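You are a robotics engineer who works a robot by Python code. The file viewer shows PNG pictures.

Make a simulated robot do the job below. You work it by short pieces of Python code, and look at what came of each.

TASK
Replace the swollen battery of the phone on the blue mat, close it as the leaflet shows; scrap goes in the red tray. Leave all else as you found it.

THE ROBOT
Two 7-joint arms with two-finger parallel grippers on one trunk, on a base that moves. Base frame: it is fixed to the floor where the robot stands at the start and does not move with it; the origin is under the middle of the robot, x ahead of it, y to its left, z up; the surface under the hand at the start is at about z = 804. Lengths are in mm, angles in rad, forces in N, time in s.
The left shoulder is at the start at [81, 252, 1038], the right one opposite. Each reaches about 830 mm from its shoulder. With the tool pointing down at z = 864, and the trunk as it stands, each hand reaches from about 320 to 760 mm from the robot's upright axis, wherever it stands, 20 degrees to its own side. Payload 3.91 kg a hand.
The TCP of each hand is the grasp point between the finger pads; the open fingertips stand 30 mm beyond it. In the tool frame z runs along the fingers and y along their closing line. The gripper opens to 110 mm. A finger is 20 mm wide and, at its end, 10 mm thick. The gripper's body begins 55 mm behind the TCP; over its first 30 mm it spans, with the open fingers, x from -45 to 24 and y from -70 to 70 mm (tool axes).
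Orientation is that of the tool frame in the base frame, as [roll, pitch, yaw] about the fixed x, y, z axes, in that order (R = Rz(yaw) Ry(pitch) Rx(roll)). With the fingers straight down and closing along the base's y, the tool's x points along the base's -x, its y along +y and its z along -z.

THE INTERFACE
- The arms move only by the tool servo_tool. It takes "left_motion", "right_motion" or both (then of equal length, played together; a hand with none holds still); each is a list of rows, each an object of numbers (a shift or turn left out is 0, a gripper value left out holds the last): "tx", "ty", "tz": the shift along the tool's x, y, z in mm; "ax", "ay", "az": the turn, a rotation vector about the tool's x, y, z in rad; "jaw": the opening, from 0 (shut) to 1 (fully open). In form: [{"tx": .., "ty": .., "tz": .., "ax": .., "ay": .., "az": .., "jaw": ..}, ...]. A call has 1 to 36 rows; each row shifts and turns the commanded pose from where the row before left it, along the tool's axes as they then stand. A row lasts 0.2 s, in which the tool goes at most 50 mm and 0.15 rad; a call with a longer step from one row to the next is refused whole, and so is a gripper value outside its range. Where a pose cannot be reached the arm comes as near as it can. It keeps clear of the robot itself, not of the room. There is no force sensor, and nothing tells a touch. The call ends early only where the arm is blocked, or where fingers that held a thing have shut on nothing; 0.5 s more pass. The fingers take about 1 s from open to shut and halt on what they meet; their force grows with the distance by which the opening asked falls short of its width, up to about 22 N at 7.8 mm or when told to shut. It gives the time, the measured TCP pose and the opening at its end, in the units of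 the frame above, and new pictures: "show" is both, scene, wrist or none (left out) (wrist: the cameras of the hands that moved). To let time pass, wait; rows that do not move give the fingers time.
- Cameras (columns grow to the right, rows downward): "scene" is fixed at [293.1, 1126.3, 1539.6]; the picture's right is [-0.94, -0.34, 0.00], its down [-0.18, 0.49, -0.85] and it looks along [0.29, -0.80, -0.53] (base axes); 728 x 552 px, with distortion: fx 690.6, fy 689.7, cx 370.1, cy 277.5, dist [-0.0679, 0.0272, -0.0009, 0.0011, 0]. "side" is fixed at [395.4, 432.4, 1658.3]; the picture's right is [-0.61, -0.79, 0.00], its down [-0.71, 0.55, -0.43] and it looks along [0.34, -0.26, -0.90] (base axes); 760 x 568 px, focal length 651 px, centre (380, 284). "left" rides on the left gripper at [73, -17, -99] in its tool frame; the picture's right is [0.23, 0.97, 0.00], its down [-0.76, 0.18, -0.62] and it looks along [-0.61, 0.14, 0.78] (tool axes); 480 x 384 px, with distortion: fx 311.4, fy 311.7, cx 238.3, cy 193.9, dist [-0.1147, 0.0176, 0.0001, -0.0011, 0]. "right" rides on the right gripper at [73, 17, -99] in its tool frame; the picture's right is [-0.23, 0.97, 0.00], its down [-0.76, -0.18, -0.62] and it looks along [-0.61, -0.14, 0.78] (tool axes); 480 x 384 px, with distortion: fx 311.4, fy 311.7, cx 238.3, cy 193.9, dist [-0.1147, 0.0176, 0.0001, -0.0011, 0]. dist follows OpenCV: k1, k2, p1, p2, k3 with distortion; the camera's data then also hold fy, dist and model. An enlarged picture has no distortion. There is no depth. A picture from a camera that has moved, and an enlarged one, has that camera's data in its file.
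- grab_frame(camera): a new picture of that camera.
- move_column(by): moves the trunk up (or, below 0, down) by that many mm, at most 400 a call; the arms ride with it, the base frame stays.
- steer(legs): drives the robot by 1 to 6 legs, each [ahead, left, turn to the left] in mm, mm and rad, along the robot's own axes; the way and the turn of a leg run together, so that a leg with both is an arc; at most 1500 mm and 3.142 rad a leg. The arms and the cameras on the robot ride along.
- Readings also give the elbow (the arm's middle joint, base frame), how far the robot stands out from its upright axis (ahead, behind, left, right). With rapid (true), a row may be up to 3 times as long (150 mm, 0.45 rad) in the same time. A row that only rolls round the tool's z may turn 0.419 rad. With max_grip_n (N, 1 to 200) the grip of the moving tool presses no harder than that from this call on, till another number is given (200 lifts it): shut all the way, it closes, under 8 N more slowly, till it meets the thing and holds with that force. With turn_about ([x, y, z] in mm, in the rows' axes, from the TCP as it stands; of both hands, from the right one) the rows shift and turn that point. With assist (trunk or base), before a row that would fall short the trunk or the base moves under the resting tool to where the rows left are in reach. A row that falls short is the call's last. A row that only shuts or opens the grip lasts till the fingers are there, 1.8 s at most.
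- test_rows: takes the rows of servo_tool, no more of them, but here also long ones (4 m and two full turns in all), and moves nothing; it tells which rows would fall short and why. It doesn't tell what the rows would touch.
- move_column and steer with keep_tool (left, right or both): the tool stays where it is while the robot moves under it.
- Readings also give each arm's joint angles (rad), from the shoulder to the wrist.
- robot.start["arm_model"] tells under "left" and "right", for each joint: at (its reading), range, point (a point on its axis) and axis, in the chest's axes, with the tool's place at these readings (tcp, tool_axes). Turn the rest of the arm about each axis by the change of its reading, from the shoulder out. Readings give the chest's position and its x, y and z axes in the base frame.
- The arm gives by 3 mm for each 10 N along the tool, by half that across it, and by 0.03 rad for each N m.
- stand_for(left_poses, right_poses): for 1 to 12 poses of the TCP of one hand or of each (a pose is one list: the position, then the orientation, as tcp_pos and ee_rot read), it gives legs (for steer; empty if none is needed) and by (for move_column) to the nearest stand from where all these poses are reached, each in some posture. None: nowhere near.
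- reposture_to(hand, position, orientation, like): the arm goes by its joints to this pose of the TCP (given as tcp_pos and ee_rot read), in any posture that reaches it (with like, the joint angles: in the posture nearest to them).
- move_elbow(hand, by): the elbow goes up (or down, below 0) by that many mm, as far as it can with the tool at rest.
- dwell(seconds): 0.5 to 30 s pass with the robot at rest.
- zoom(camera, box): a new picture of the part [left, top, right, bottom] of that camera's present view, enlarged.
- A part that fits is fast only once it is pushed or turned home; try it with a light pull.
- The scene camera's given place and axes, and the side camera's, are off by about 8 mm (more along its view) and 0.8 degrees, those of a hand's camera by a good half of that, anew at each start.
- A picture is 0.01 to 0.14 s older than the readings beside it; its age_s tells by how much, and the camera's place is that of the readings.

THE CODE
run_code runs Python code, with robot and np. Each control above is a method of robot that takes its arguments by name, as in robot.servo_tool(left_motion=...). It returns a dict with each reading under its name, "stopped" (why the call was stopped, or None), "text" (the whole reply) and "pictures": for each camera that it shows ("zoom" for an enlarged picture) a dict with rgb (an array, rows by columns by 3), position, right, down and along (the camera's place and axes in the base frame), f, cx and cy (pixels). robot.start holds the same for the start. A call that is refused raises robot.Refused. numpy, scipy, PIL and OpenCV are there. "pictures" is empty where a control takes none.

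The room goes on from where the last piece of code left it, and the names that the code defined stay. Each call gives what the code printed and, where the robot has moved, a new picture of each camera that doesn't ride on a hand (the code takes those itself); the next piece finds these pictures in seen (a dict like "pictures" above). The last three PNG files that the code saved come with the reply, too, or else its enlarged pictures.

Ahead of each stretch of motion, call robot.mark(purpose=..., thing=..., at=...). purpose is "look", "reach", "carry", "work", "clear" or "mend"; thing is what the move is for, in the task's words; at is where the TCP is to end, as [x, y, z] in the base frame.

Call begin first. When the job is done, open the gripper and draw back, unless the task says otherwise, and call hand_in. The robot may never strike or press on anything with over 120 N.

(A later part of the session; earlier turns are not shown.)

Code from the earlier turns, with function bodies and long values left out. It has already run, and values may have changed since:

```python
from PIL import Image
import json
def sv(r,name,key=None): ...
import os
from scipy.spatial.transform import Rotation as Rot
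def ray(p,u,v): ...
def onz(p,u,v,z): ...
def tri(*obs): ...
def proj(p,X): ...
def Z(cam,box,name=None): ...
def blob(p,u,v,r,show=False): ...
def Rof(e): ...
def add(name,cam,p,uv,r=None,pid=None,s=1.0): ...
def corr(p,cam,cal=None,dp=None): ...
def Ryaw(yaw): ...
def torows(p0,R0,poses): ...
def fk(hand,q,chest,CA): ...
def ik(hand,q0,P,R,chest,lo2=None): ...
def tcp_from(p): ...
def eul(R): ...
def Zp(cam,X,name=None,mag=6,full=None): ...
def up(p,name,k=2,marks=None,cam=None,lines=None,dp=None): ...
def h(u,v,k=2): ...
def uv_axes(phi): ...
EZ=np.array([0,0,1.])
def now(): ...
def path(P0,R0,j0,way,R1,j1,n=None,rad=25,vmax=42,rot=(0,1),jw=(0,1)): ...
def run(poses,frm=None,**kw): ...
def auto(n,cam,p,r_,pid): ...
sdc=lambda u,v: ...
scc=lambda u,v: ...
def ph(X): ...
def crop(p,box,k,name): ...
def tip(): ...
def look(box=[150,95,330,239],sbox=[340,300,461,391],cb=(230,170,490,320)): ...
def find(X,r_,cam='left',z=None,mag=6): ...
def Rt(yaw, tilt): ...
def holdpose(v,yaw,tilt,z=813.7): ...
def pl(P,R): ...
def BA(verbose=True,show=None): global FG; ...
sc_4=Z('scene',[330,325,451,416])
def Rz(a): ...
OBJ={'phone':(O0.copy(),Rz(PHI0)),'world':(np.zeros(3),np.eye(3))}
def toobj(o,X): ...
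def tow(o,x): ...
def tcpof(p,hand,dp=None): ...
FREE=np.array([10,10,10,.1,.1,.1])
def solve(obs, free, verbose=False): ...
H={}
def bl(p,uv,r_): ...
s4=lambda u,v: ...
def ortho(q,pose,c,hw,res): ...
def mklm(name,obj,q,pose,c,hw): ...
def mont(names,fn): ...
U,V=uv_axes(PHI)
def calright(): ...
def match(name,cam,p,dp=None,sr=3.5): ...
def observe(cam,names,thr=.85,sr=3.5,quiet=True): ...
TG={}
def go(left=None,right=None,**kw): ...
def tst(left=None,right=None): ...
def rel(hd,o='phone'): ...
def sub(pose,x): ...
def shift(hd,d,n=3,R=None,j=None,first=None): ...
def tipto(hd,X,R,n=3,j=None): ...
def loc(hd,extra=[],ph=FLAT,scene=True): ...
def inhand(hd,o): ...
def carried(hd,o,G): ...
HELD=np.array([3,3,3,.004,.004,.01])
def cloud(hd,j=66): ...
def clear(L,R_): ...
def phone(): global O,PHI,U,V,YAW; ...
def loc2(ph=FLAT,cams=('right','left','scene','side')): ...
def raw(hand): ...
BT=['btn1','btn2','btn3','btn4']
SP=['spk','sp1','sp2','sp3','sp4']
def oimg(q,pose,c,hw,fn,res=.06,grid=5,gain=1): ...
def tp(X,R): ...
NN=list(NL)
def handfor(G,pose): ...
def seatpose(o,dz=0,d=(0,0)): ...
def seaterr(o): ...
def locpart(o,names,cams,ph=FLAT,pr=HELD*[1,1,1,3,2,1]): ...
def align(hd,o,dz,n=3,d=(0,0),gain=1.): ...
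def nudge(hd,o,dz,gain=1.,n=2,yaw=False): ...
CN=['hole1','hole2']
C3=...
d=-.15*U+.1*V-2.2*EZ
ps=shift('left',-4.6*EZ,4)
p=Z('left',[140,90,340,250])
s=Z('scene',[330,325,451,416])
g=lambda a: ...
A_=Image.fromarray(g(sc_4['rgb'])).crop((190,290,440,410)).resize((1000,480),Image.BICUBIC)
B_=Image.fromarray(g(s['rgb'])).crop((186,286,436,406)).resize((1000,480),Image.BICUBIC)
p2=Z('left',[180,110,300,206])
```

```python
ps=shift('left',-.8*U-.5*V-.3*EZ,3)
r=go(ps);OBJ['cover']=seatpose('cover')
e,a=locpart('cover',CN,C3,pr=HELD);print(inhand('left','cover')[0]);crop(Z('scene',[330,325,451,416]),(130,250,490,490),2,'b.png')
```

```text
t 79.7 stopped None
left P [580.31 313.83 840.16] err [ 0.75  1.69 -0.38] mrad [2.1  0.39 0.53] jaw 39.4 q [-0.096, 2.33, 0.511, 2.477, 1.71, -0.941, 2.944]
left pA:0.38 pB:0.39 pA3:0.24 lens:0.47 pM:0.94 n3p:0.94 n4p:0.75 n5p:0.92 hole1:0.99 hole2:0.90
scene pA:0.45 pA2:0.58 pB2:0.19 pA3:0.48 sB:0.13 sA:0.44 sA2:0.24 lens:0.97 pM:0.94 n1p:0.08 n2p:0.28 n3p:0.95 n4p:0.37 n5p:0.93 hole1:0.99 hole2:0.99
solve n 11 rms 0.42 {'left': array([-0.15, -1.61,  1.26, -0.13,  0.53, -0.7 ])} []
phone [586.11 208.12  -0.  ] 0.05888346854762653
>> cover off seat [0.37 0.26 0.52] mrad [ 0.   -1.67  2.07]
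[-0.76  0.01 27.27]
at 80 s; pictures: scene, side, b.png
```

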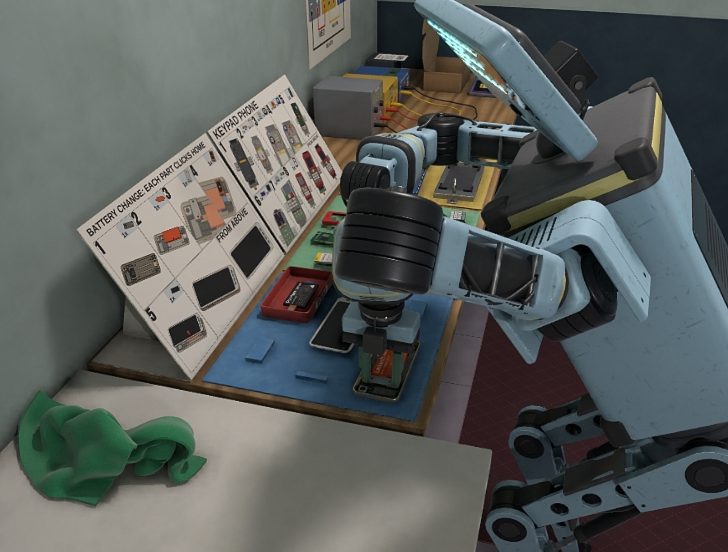

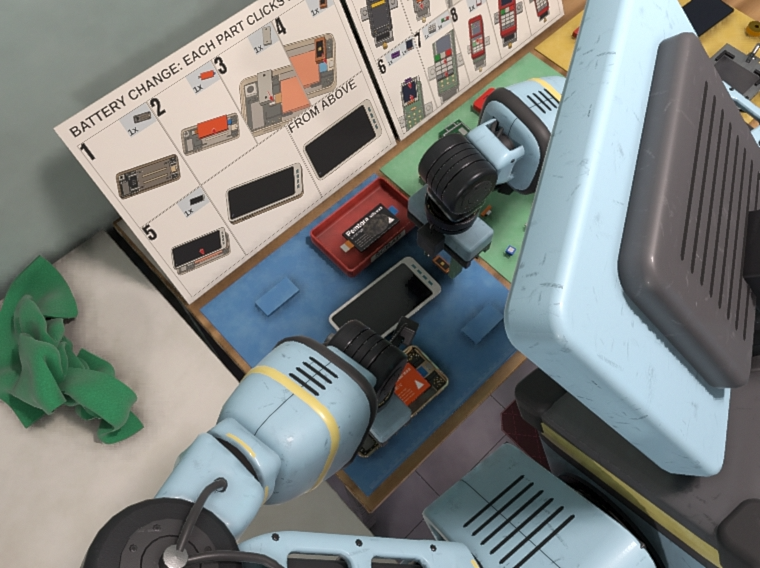

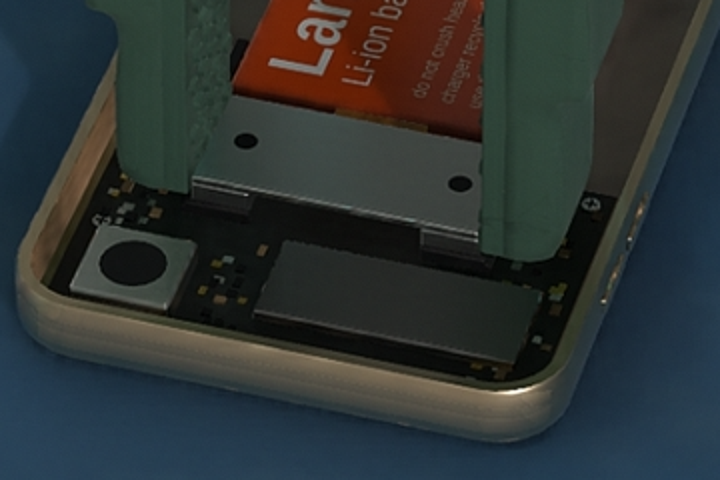

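```python
fs=sorted(os.listdir('pics'),key=lambda s:int(s.split('_')[0]) if s.split('_')[0].isdigit() else -1)
print(len(fs),[f for f in fs if 'zoom' not in f][60:170])
print(Image.open('pics/'+fs[-5]).info)
```

```text
1700 ['094_side.json', '094_scene.png', '094_scene.json', '094_side.png', '096_left.json', '096_left.png', '099_left.png', '099_left.json', '101_scene.png', '101_scene.json', '103_scene.json', '103_scene.png', '103_side.json', '103_side.png', '105_left.json', '105_left.png', '106_left.png', '106_left.json', '108_scene.json', '108_scene.png', '115_scene.json', '115_scene.png', '115_side.json', '115_side.png', '116_left.png', '116_left.json', '117_left.png', '117_left.json', '119_scene.png', '119_scene.json', '121_left.json', '121_left.png', '122_left.png', '122_left.json', '124_scene.json', '124_scene.png', '126_left.json', '126_left.png', '127_left.json', '127_left.png', '129_scene.json', '129_scene.png', '131_left.png', '131_left.json', '133_scene.json', '133_scene.png', '135_side.png', '135_side.json', '137_scene.json', '137_scene.png', '139_side.json', '139_side.png', '141_left.png', '141_left.json', '143_left.png', '143_left.json', '145_left.png', '145_left.json', '146_scene.json', '146_scene.png', '147_left.png', '147_left.json', '148_right.json', '148_right.png', '149_scene.json', '149_side.json', '149_side.png', '149_scene.png', '153_left.json', '153_left.png', '159_right.json', '159_right.png', '160_scene.json', '160_scene.png', '160_side.json', '160_side.png', '163_left.json', '163_left.png', '166_scene.png', '166_scene.json', '168_right.json', '168_right.png', '171_left.json', '171_left.png', '172_right.png', '172_right.json', '173_left.json', '173_left.png', '176_scene.png', '176_scene.json', '181_scene.png', '181_side.json', '181_side.png', '181_scene.json',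 '182_left.json', '182_left.png', '188_scene.json', '188_scene.png', '195_left.png', '195_left.json', '196_right.json', '196_right.png', '197_left.png', '197_left.json', '201_scene.png', '201_scene.json', '206_side.json', '206_scene.png', '206_side.png', '206_scene.json']
Traceback (most recent call last):
  File "code73", line 4, in <module>
    print(Image.open('pics/'+fs[-5]).info)
          ~~~~~~~~~~^^^^^^^^^^^^^^^^
PIL.UnidentifiedImageError: cannot identify image file 'pics/889_zoom.json'
at 80 s; pictures: none, as the robot has not moved
```

```python
print(open('pics/889_zoom.json').read())
for i in range(215,300):
    fn='pics/%03d_zoom.json'%i
    if os.path.exists(fn):
        j=json.load(open(fn));print(i,j.get('position'),j.get('f'))
```

```text
{"position": [293.1, 1126.3, 1539.6], "right": [-0.9387, -0.3447, 0.0], "down": [-0.1816, 0.4947, -0.8499], "along": [0.2929, -0.7978, -0.527], "f": 4137.1, "cx": 241.3, "cy": -285.0, "age_s": 0.089}
215 [600.0, 242.1, 939.3] 728.3
219 [601.3, 242.2, 946.3] 728.3
220 [576.4, 103.8, 862.0] 1220.1
221 [293.1, 1126.3, 1539.6] 4140.6
227 [715.2, 272.5, 947.1] 1383.9
228 [715.2, 272.5, 947.1] 1389.8
230 [293.1, 1126.3, 1539.6] 4077.3
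231 [715.2, 272.5, 947.1] 728.3
233 [293.1, 1126.3, 1539.6] 4081.0
235 [715.2, 272.5, 947.1] 728.3
239 [714.9, 268.3, 943.5] 1385.4
240 [714.9, 268.3, 943.5] 1389.8
242 [293.1, 1126.3, 1539.6] 4077.3
243 [714.9, 268.3, 943.5] 728.3
245 [293.1, 1126.3, 1539.6] 4081.0
248 [576.3, 103.9, 862.0] 1366.5
249 [576.3, 103.9, 862.0] 1386.9
250 [576.3, 103.9, 862.0] 1300.7
251 [576.3, 103.9, 862.0] 1280.2
252 [576.3, 103.9, 862.0] 1339.7
254 [293.1, 1126.3, 1539.6] 4088.4
256 [395.4, 432.4, 1658.3] 3928.6
257 [395.4, 432.4, 1658.3] 3928.6
263 [574.2, 139.9, 946.2] 1355.6
264 [574.2, 139.9, 946.2] 1376.6
265 [574.2, 139.9, 946.2] 1363.6
266 [574.2, 139.9, 946.2] 1338.3
267 [574.2, 139.9, 946.2] 1378.1
269 [596.3, 351.1, 968.4] 1385.4
270 [596.3, 351.1, 968.4] 1375.1
271 [596.3, 351.1, 968.4] 1241.0
272 [596.3, 351.1, 968.4] 1383.9
274 [293.1, 1126.3, 1539.6] 4088.4
276 [395.4, 432.4, 1658.3] 3928.6
277 [395.4, 432.4, 1658.3] 3928.6
278 [596.3, 351.1, 968.4] 461.0
279 [574.2, 139.9, 946.2] 724.1
281 [596.3, 351.1, 968.4] 984.2
282 [596.3, 351.1, 968.4] 859.1
287 [574.8, 135.7, 945.4] 1354.5
288 [574.8, 135.7, 945.4] 1375.1
289 [574.8, 135.7, 945.4] 1367.9
290 [574.8, 135.7, 945.4] 1342.5
291 [574.8, 135.7, 945.4] 1379.5
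293 [593.9, 350.2, 965.1] 1383.9
294 [593.9, 350.2, 965.1] 1372.2
295 [593.9, 350.2, 965.1] 1242.2
296 [593.9, 350.2, 965.1] 1382.2
298 [293.1, 1126.3, 1539.6] 4088.4
at 80 s; pictures: none, as the robot has not moved
```

```python
def ld(i):
    j=json.load(open('pics/%03d_zoom.json'%i));j['rgb']=np.array(Image.open('pics/%03d_zoom.png'%i).convert('RGB'));return j
def gcrop(p,box,k,fn): Image.fromarray(g(p['rgb'])).crop(box).resize(((box[2]-box[0])*k,(box[3]-box[1])*k),Image.BICUBIC).save(fn)
gcrop(ld(220),(100,215,380,350),4,'a.png');gcrop(ld(221),(200,335,410,460),5,'b.png');gcrop(ld(245),(265,220,475,335),5,'c.png')
```

```text
at 80 s; pictures: a.png, b.png, c.png
```

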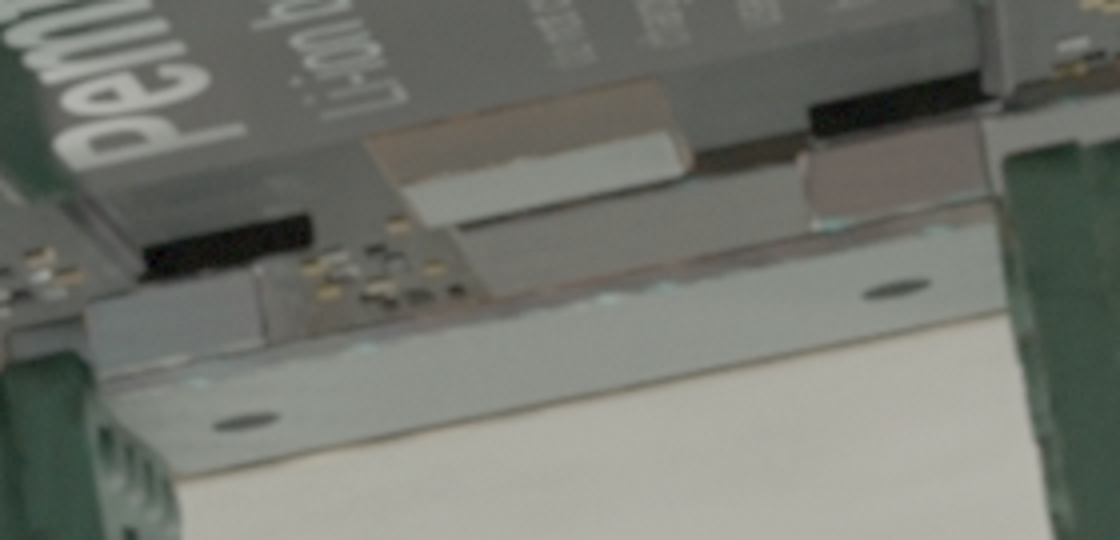

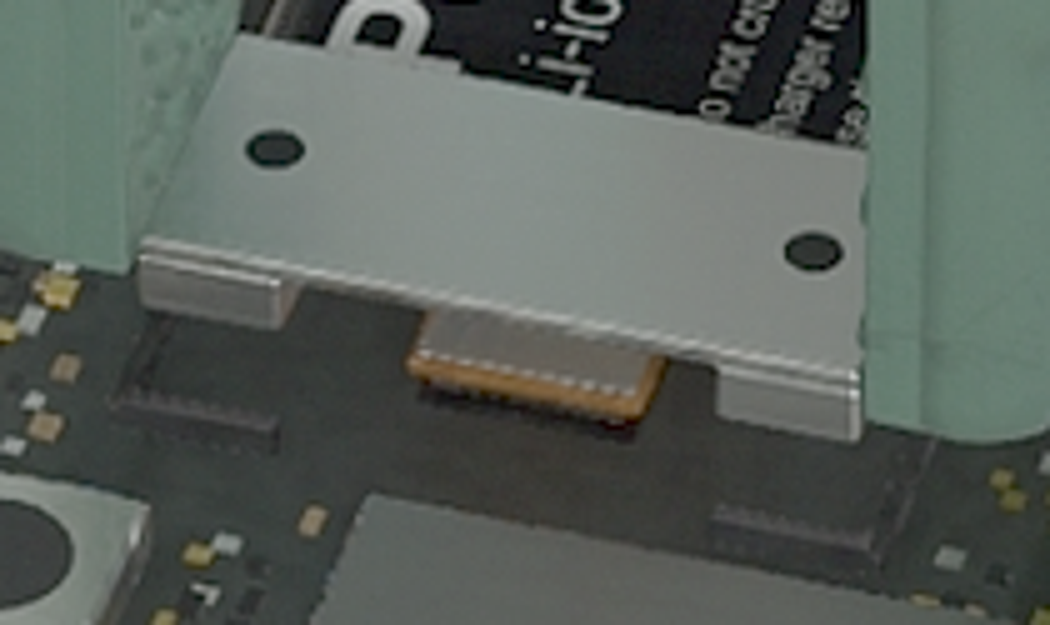

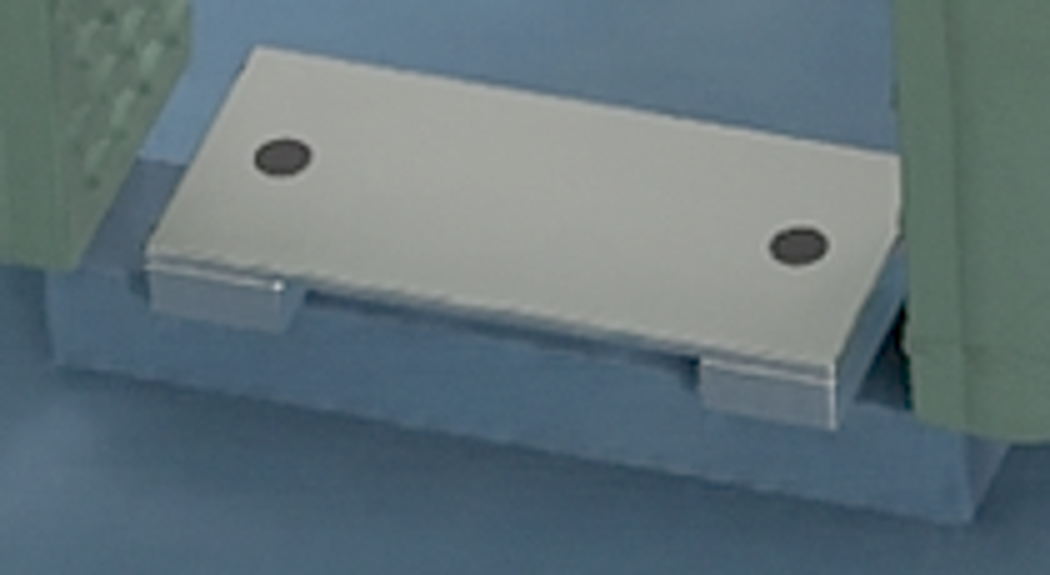

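```python
P,R=H['left'];l=.4*U+.5*V
robot.mark(purpose='mend',thing='metal cover',at=[float(x) for x in P+EZ])
r=go([(P+3*EZ+.5*l,R,None),(P+5.3*EZ+l,R,None),(P+5.3*EZ+l,R,45),(P+6.75*EZ+l,R,None)]);OBJ['cover']=seatpose('cover')
e,a=locpart('cover',CN,C3,pr=HELD);print(inhand('left','cover')[0]);rel('left');gcrop(Z('scene',[330,325,451,416]),(186,286,436,406),4,'b.png');up(Z('left',[140,90,340,250]),'a.png')
```

```text
t 81.2 stopped None
left P [581.19 312.21 841.77] err [ 0.47 -0.93 -5.8 ] mrad [ 1.74 -0.72 -0.25] jaw 45.3 q [-0.094, 2.332, 0.513, 2.477, 1.716, -0.941, 2.944]
left pA:0.27 pB:0.28 pA2:0.39 pB2:0.40 pA3:0.31 lens:0.65 pM:0.93 n3p:0.96 n4p:0.86 n5p:0.95 hole1:1.00 hole2:0.92
scene pA:0.28 pB:0.23 pA2:0.42 pB2:0.28 pA3:0.48 sA:0.46 sA2:0.24 lens:0.96 pM:0.94 n1p:0.24 n2p:0.34 n3p:0.97 n4p:0.51 n5p:0.96 hole1:0.99 hole2:0.99
solve n 12 rms 0.43 {'left': array([-0.64, -0.77,  0.37, -0.98,  1.16,  0.46])} []
phone [586.22 208.16  -0.  ] 0.055689051318759314
>> cover off seat [ 0.07 -0.34  1.22] mrad [0.   0.03 1.27]
[-1.08  0.06 27.24]
left tip in phone [  0.13 103.71 811.51] rot mrad [1.27 1.98 3.22]
at 81 s; pictures: scene, side, b.png, a.png
```

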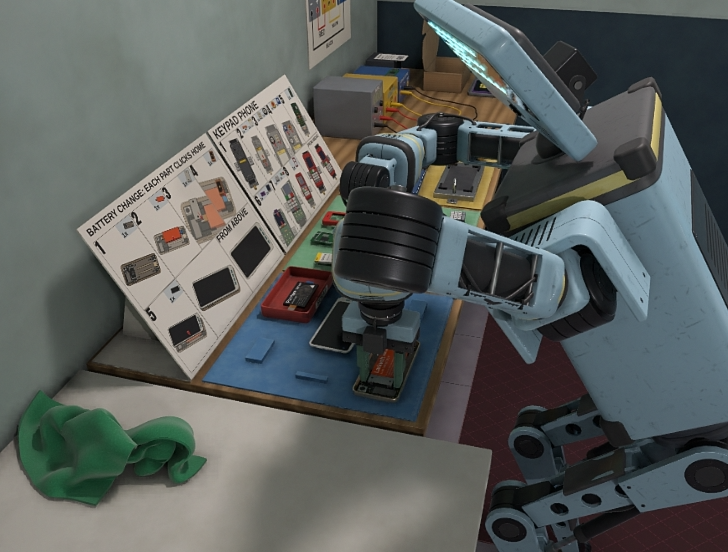

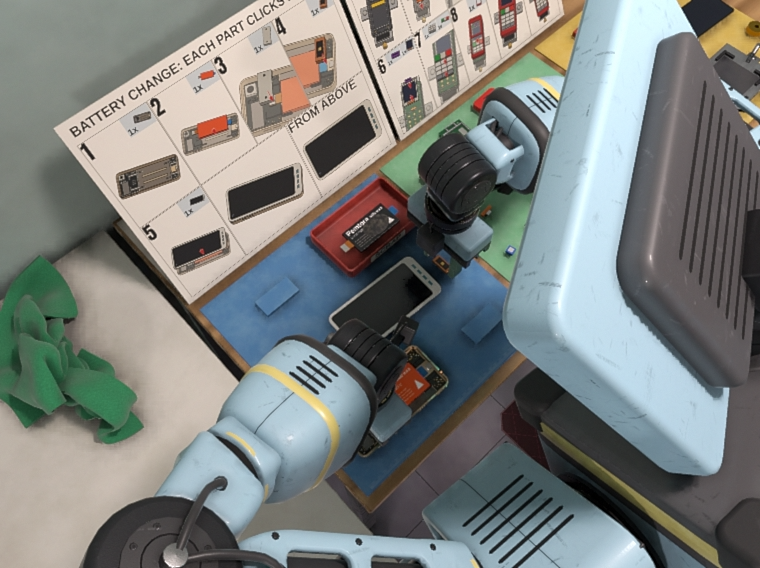

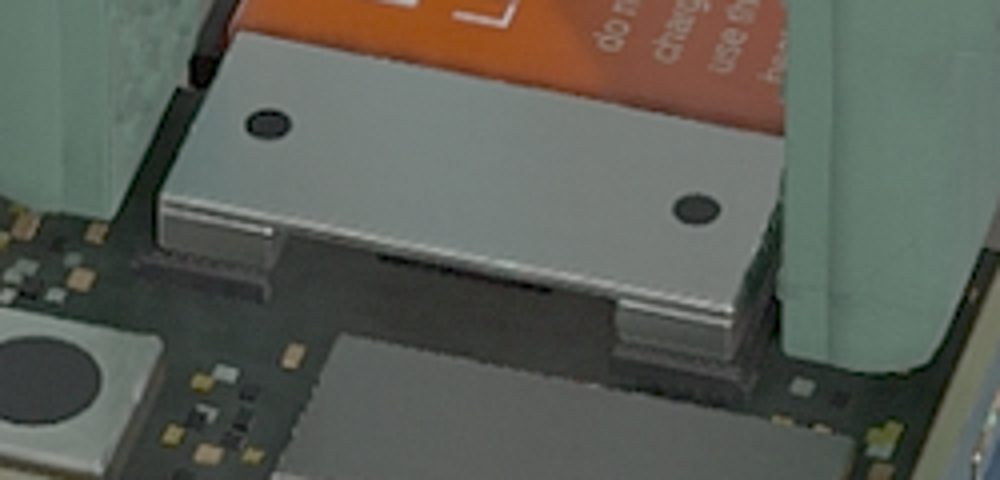

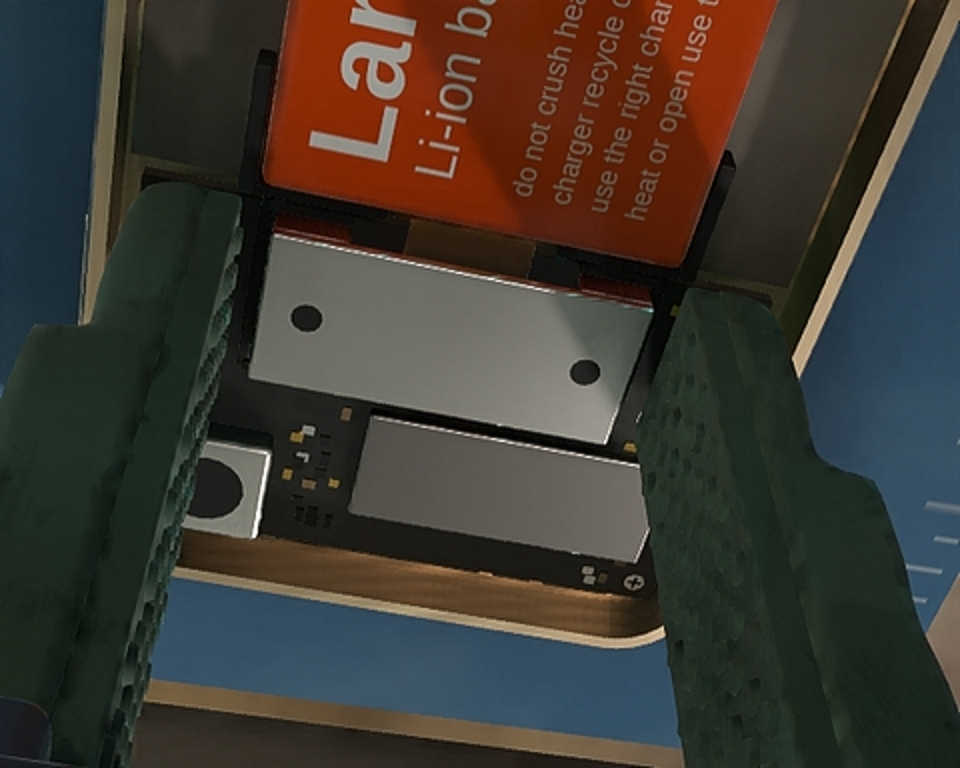

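```python
r=go(shift('left',1.05*EZ+1.1*V-.15*U,2))
e,a=locpart('cover',CN,C3,pr=HELD);G=inhand('left','cover');print(G[0]);t=rel('left')
if 28.0<G[0][2]<28.7 and abs(G[0][1])<.9:
    r=go([(*H['left'],0)])
    e,a=locpart('cover',CN,C3,pr=HELD);G=inhand('left','cover');print(G[0]);t=rel('left')
gcrop(Z('scene',[330,325,451,416]),(186,286,436,406),4,'b.png');up(Z('left',[140,90,340,250]),'a.png')
```

```text
t 81.9 stopped None
left P [580.66 315.16 842.89] err [0.27 2.33 0.35] mrad [-1.39 -1.47  0.41] jaw 45.3 q [-0.084, 2.321, 0.506, 2.48, 1.717, -0.946, 2.937]
left pA:0.26 pB:0.33 pA2:0.35 pB2:0.41 pA3:0.64 lens:0.54 pM:0.94 n3p:0.96 n4p:0.86 n5p:0.95 hole1:0.99 hole2:0.91
scene pA:0.29 pB:0.21 pA2:0.40 pB2:0.27 pA3:0.53 sA:0.44 lens:0.96 pM:0.93 n1p:0.25 n2p:0.35 n3p:0.97 n4p:0.52 n5p:0.95 hole1:0.99 hole2:0.99
solve n 12 rms 0.43 {'left': array([-0.94, -1.33,  0.36, -1.05,  1.37,  0.31])} []
phone [586.23 208.17  -0.  ] 0.05575242239877407
>> cover off seat [ 0.07 -0.36  1.22] mrad [ 0.   -0.08  1.41]
[ 1.29 -0.65 28.35]
left tip in phone [ -0.59 106.05 812.63] rot mrad [-1.16  2.03  3.87]
t 83.2 stopped None
left P [580.9  315.11 842.92] err [1.14 0.99 0.31] mrad [ 1.53 -1.62 -0.51] jaw 39.4 q [-0.084, 2.321, 0.506, 2.48, 1.716, -0.946, 2.937]
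left pA:0.69 pB:0.67 pB2:0.24 pA3:0.21 lens:0.39 pM:0.94 n3p:0.94 n4p:0.77 n5p:0.93 hole1:0.99 hole2:0.95
scene pA:0.44 pA2:0.56 pA3:0.51 sA:0.45 sA2:0.22 lens:0.97 pM:0.94 n1p:0.07 n2p:0.32 n3p:0.95 n4p:0.38 n5p:0.92 hole1:0.99 hole2:0.97
solve n 11 rms 0.41 {'left': array([-1.08, -1.27,  0.27, -0.72,  0.94,  0.44])} []
phone [586.24 208.17  -0.  ] 0.055798354464897566
>> cover off seat [-0.46 -0.29  1.26] mrad [ 0.    0.56 -0.8 ]
[ 1.27  0.02 28.27]
left tip in phone [ -0.44 106.11 812.58] rot mrad [-0.4   1.3   3.76]
at 83 s; pictures: scene, side, b.png, a.png
```

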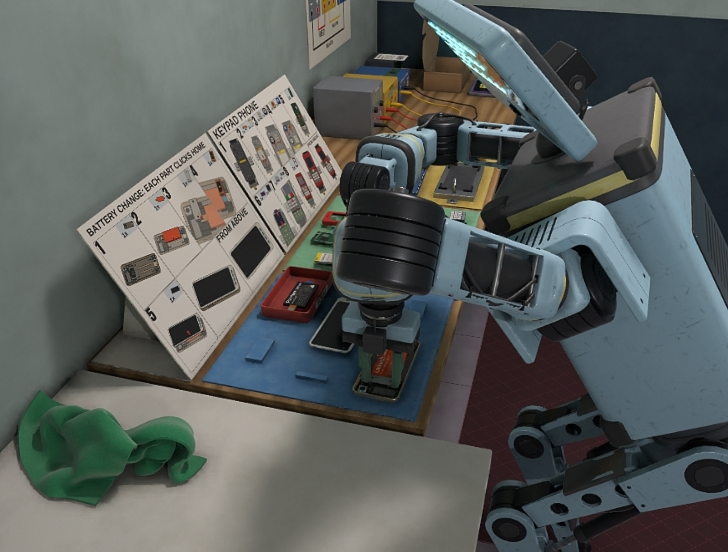

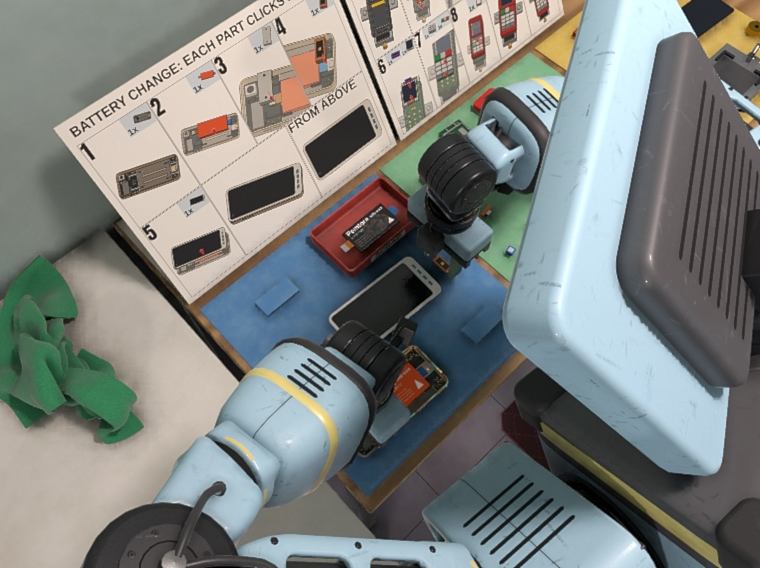

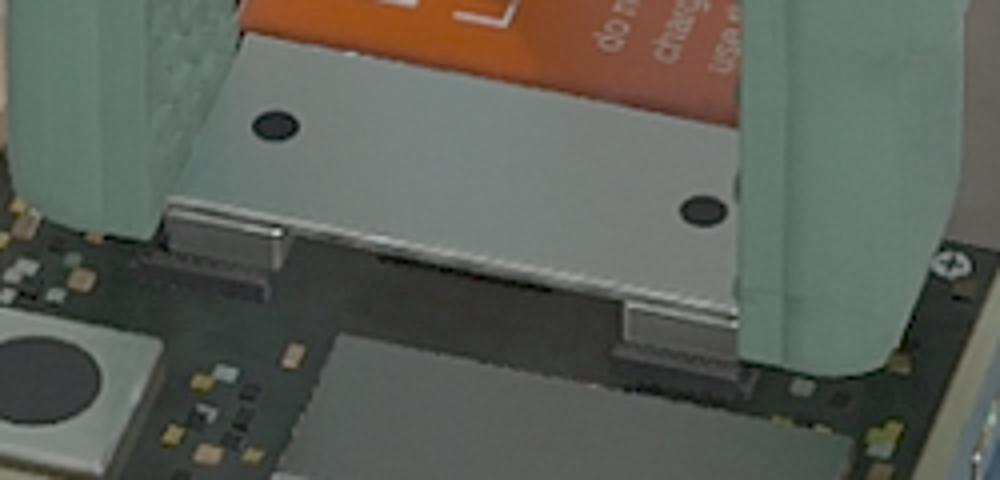

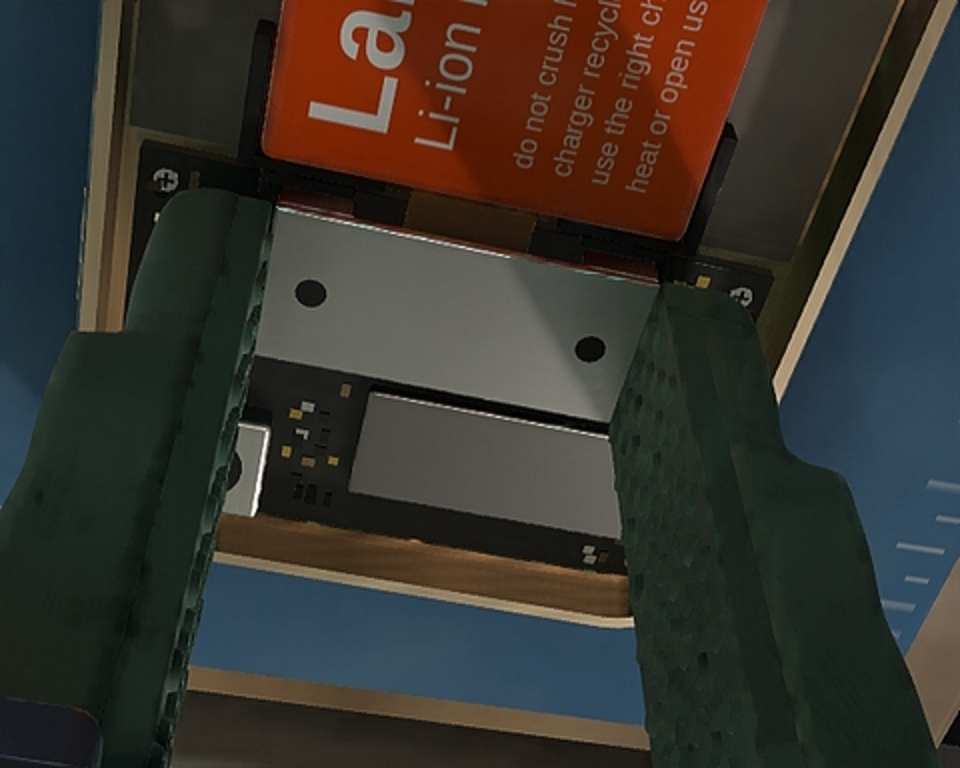

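```python
P,R=H['left'];l=.6*U+.3*V
robot.mark(purpose='work',thing='metal cover (press it home)',at=[float(x) for x in P-1.3*EZ])
r=go([(P+l+z*EZ,R,None) for z in(-.5,-1.8,-3.4,-5,-6,-6)]);OBJ['cover']=seatpose('cover')
e,a=locpart('cover',CN,C3,pr=HELD);print(inhand('left','cover')[0],H['left'][0]-TG['left'][0]);rel('left')
gcrop(Z('scene',[330,325,451,416]),(186,286,436,406),4,'b.png');up(Z('left',[140,90,340,250]),'a.png',k=1)
```

```text
t 84.5 stopped None
left P [580.58 315.14 840.34] err [0.11 0.65 3.78] mrad [ 3.99 -1.62 -0.65] jaw 39.3 q [-0.091, 2.327, 0.504, 2.477, 1.709, -0.942, 2.937]
left pA:0.48 pB:0.58 pB2:0.24 pA3:0.18 lens:0.42 pM:0.94 n3p:0.93 n4p:0.73 n5p:0.92 hole1:0.99 hole2:0.95
scene pA:0.46 pB:0.15 pA2:0.55 pA3:0.52 sA:0.38 sA2:0.24 lens:0.97 pM:0.92 n3p:0.95 n4p:0.37 n5p:0.93 hole1:0.99 hole2:0.97
solve n 11 rms 0.42 {'left': array([-0.35, -1.27,  1.04, -0.2 ,  0.47, -0.88])} []
phone [586.28 208.23  -0.  ] 0.054804556950277444
>> cover off seat [ 0.02 -0.15 -0.  ] mrad [ 0.   -0.53  0.5 ]
[ 1.26 -0.   27.74] [-0.02 -0.22  4.21]
left tip in phone [  0.01 106.25 810.8 ] rot mrad [ 3.32 -0.07  3.23]
at 85 s; pictures: scene, side, b.png, a.png
```

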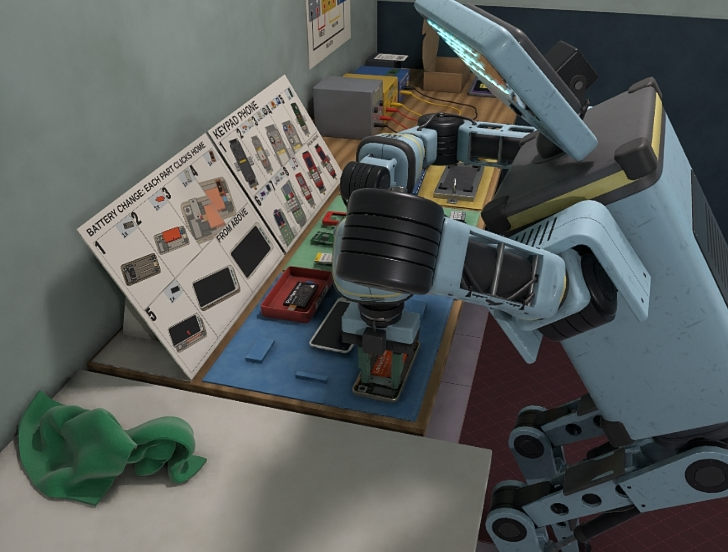

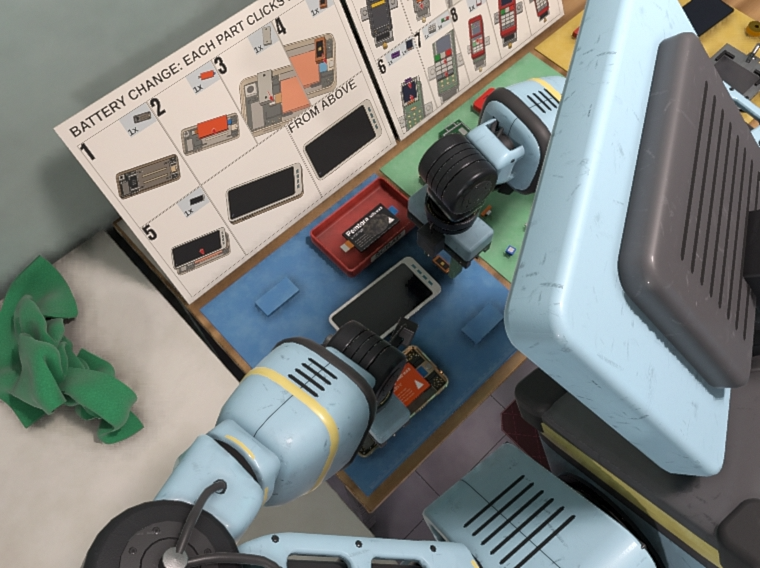

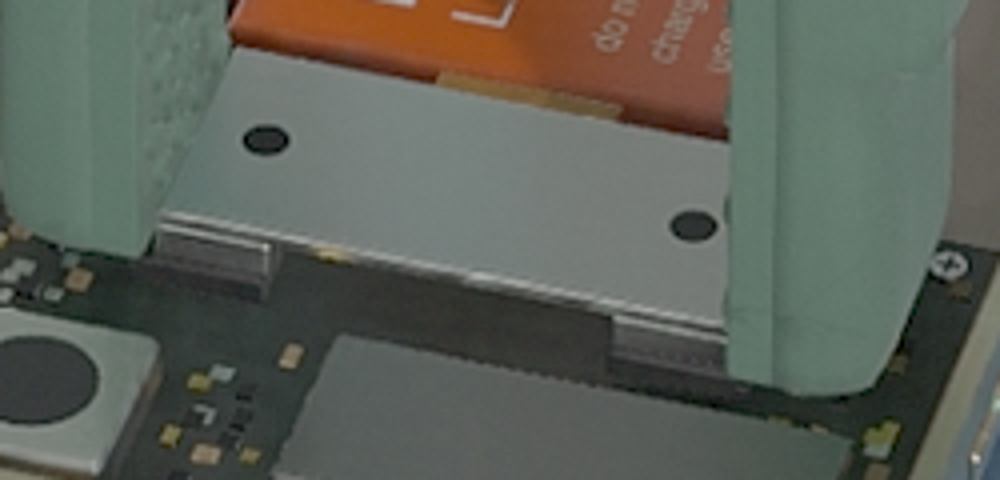

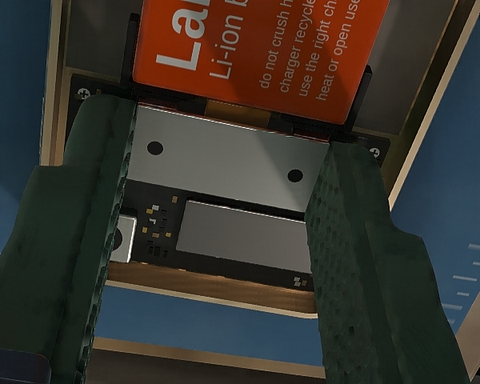

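```python
PHflat=OBJ['phone']
ps=shift('left',6.6*EZ,4)
robot.mark(purpose='work',thing='metal cover (light pull)',at=[float(x) for x in H['left'][0]+2.4*EZ])
r=go(ps)
for k in('phone','cover'): OBJ[k]=(OBJ[k][0]+1.5*EZ,OBJ[k][1])
e,a=locpart('cover',CN,C3,ph=FREE,pr=HELD);print([tow('phone',[0,v,808])-tow(PHflat,[0,v,808]) for v in(0,105)])
Z('scene',[330,325,451,416],'b.png');up(Z('left',[140,90,340,250]),'a.png',k=1)
```

```text
t 85.6 stopped None
left P [580.48 316.01 842.62] err [ 0.03  1.74 -4.76] mrad [-1.98  1.26  1.33] jaw 39.3 q [-0.082, 2.321, 0.503, 2.478, 1.717, -0.948, 2.932]
left pA:0.47 pB:0.59 pA2:0.38 pB2:0.22 pA3:0.21 lens:0.41 pM:0.93 n3p:0.94 n4p:0.74 n5p:0.93 hole1:0.99 hole2:0.94
scene pA:0.45 pA2:0.55 pA3:0.54 sA:0.36 sA2:0.24 lens:0.97 pM:0.94 n2p:0.22 n3p:0.95 n4p:0.36 n5p:0.93 hole1:0.99 hole2:0.97
solve n 11 rms 0.22 {'left': array([-0.49, -1.11,  0.65, -0.56,  0.54,  0.22])} []
phone [605.59 208.65   0.  ] 0.058029720312153234
>> cover off seat [ 0.11 -0.16  0.34] mrad [ 1.94 23.76 -1.31]
[array([-0.  ,  0.88,  1.8 ]), array([-0.34,  0.87,  1.6 ])]
at 86 s; pictures: scene, side, b.png, a.png
```

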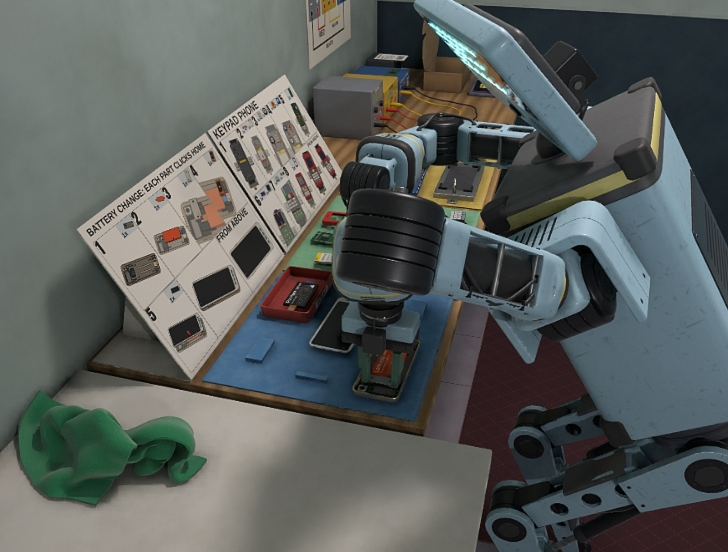

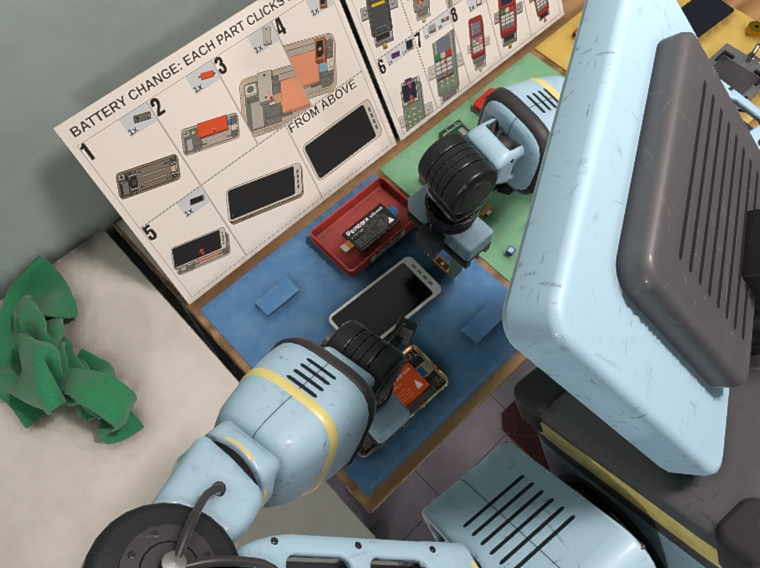

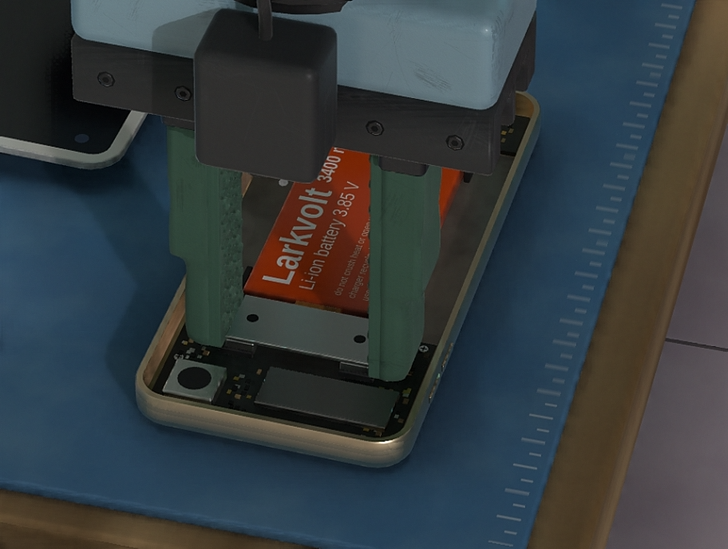

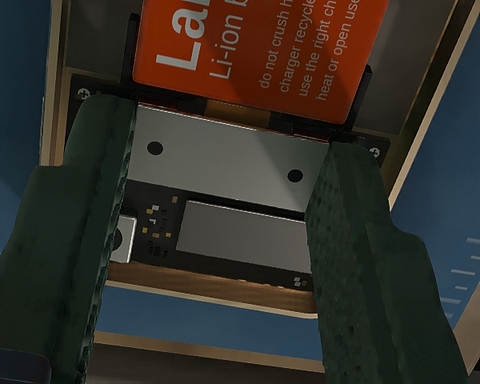

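```python
P,R=H['left'];pk=np.array([690.,420,905])
L=shift('left',-2.4*EZ-.4*V,2);L+=[(L[-1][0],R,46)];L+=path(L[-1][0],R,46,[P+30*EZ,pk],R,None,n=8,rad=16)
if tst(L):
    robot.mark(purpose='clear',thing='metal cover',at=[float(x) for x in pk])
    r=go(L)
OBJ['phone']=PHflat;OBJ['cover']=seatpose('cover')
locpart('cover',CN,('scene','side'),pr=HELD)
SEATED=[n+'p' for n in NN]+['hole1p','hole2p']
solve(observe('right',SP+BT)+observe('scene',SP)+observe('side',SP),{'spk':HELD});rel('right','spk');print(OBJ['spk'][0])
up(Z('right',[140,90,340,250]),'a.png',k=1);Z('scene',[330,325,451,416],'b.png')
```

```text
11 every row is in reach
t 88.4 stopped None
left P [690.47 420.15 905.75] err [0.47 0.15 0.75] mrad [ 0.72  0.22 -1.1 ] jaw 46.2 q [0.005, 2.162, 0.49, 2.012, 1.957, -1.225, 2.323]
scene pA:0.91 pB:0.88 pA2:0.90 pB2:0.93 pA3:0.63 sB:0.93 sB2:0.85 sA:0.94 sA2:0.88 lens:0.99 pM:0.94 n1p:0.99 n2p:0.95 n3p:0.98 n4p:0.91 n5p:0.98 hole1:0.99 hole2:0.99
side pA:0.93 pB:0.97 pA2:0.93 pB2:0.97 pA3:0.83 sB:0.93 sB2:0.88 sA:0.96 sA2:0.90 lens:0.99 pM:0.96 n1p:0.99 n2p:0.97 n3p:0.99 n4p:0.95 n5p:0.99 hole1:0.99 hole2:0.99
solve n 33 rms 0.50 {} []
phone [586.68 208.21  -0.  ] 0.05690716745383182
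>> cover off seat [ 0.04 -0.09  0.02] mrad [ 0.01  0.13 -3.54]
right spk:1.00 sp1:0.99 sp2:0.99 sp3:0.99 sp4:0.98 btn1:0.50 btn2:0.99 btn3:0.99 btn4:0.99
scene sp1:0.38 sp2:0.54 sp3:0.15 sp4:0.20
side spk:0.98 sp1:0.96 sp2:0.95 sp3:0.98
solve n 12 rms 0.47 {'right': array([-3.04, -1.7 ,  1.62,  0.28,  1.31, -0.38])} []
right tip in spk [-1.    1.95  7.87] rot mrad [-2.36 -0.78 -5.93]
[692.32  85.93 818.43]
at 88 s; pictures: scene, side, a.png, b.png
```

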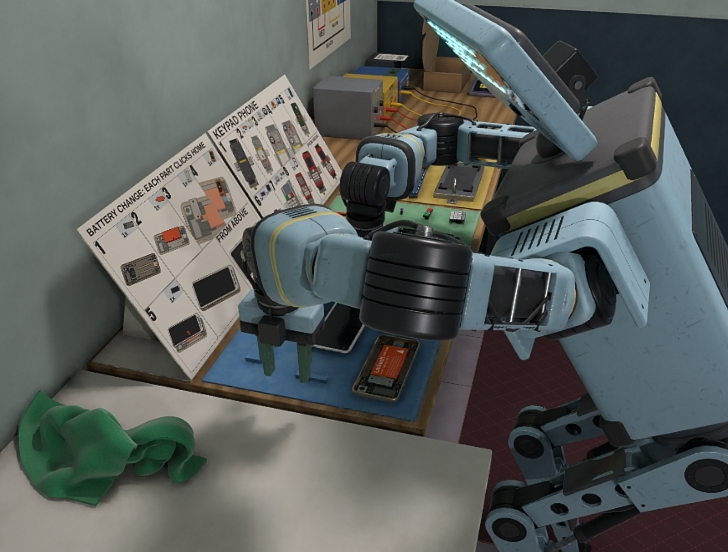

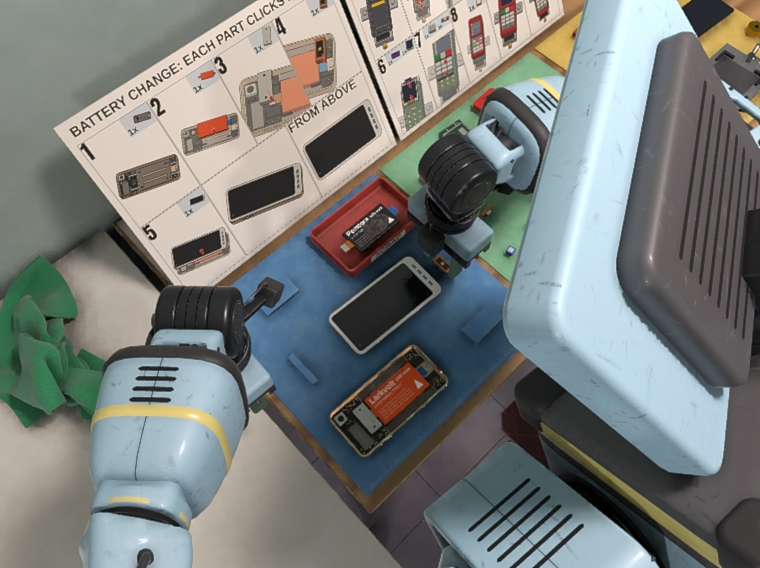

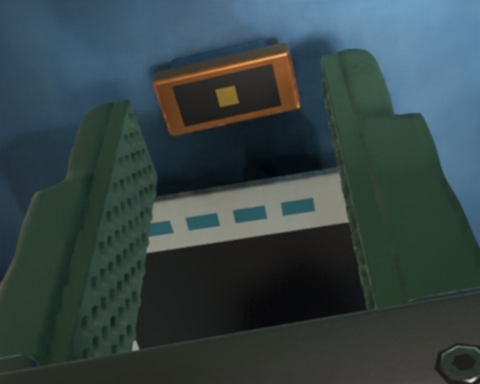

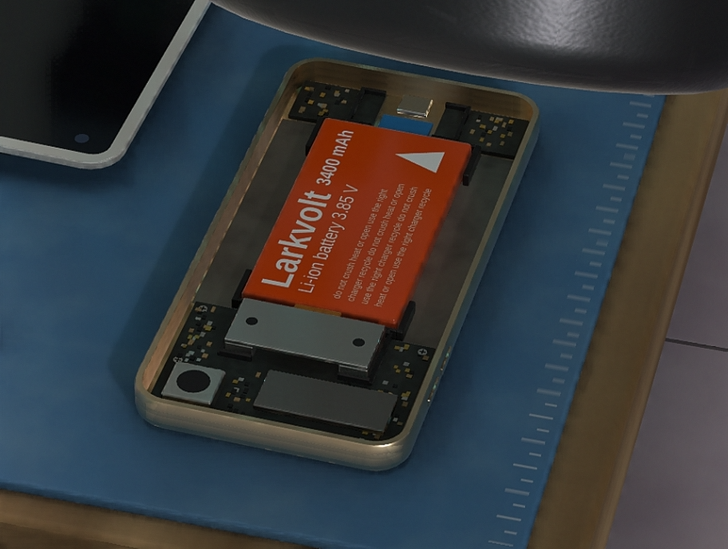

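```python
sy=Rot.from_matrix(OBJ['spk'][1]).as_rotvec()[2];Rs=Ryaw(-np.pi/2+sy)
ps=tipto('right',tow('spk',[0,-.2,-2.0]),Rz(.005)@H['right'][1],4)
robot.mark(purpose='reach',thing='orange part',at=[float(x) for x in ps[-1][0]])
r=go(None,ps)
solve(observe('right',SP+BT)+observe('side',SP),{'spk':HELD*[.03,.03,.03,1,1,1]});t=rel('right','spk');print(OBJ['spk'][0])
if abs(t[0])<1.3 and -.7<t[1]<.5 and -2.6<t[2]<-1.6:
    r=go(None,[(*H['right'],0)])
    solve(observe('right',SP+BT)+observe('side',SP),{'spk':HELD*[1,1,.03,1,1,1]});t=rel('right','spk');GS2=inhand('right','spk');print(GS2[0])
up(Z('right',[170,90,330,218]),'a.png')
```

```text
t 89.5 stopped None
right P [692.51  85.57 844.17] err [ 0.2  -0.29 -2.26] mrad [ 1.17 -1.15  5.44] jaw 37.8 q [2.093, 0.175, -1.511, 1.691, 1.51, -1.628, -0.161]
right spk:0.99 sp1:0.99 sp2:0.99 sp3:0.99 sp4:0.98 btn1:0.61 btn2:0.99 btn3:0.99 btn4:0.99
side spk:0.97 sp1:0.89 sp2:0.82 sp3:0.97
solve n 11 rms 0.61 {'right': array([-2.09, -0.34,  1.29,  0.9 ,  0.98, -1.57])} []
right tip in spk [-0.22 -0.05 -4.18] rot mrad [ 0.28 -2.18  3.72]
[692.29  85.91 818.39]
at 90 s; pictures: scene, side, a.png
```

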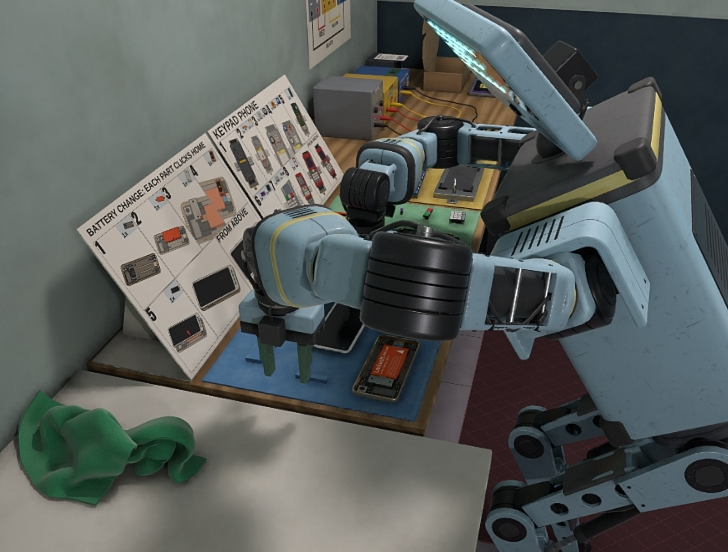

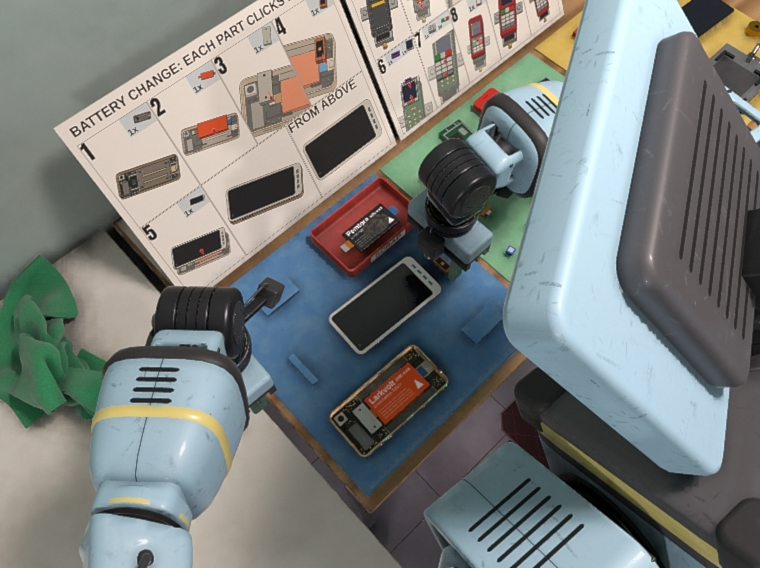

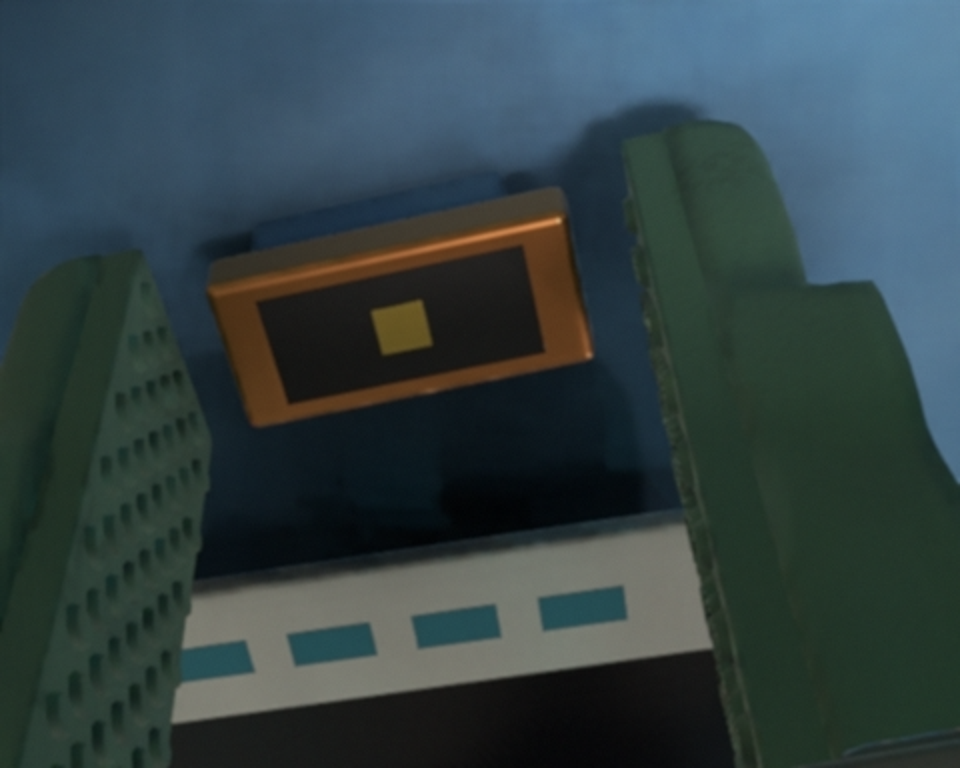

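```python
r=go(None,shift('right',2.0*EZ-.2*V,2))
solve(observe('right',SP+BT)+observe('side',SP),{'spk':HELD*[.03,.03,.03,1,1,1]});t=rel('right','spk');print(OBJ['spk'][0])
if abs(t[0])<1.3 and -.7<t[1]<.5 and -2.6<t[2]<-1.6:
    r=go(None,[(*H['right'],0)])
    solve(observe('right',SP+BT)+observe('side',SP),{'spk':HELD*[1,1,.03,1,1,1]});t=rel('right','spk');GS2=inhand('right','spk');print(GS2[0])
up(Z('right',[170,90,330,218]),'a.png',k=1)
```

```text
t 90.2 stopped None
right P [693.53  84.34 845.04] err [ 1.48 -1.37 -1.17] mrad [-0.16 -2.61  0.8 ] jaw 37.8 q [2.094, 0.176, -1.51, 1.693, 1.511, -1.63, -0.161]
right spk:0.99 sp1:0.98 sp2:0.98 sp3:0.99 sp4:0.99 btn1:0.63 btn2:0.99 btn3:0.99 btn4:0.99
side spk:0.97 sp1:0.93 sp2:0.91 sp3:0.97 sp4:0.65
solve n 12 rms 0.44 {'right': array([-2.89, -0.12,  1.47,  1.1 ,  1.38, -0.94])} []
right tip in spk [-0.15 -1.   -3.1 ] rot mrad [ 1.45 -3.41  3.34]
[692.31  85.88 818.38]
at 90 s; pictures: scene, side, a.png
```

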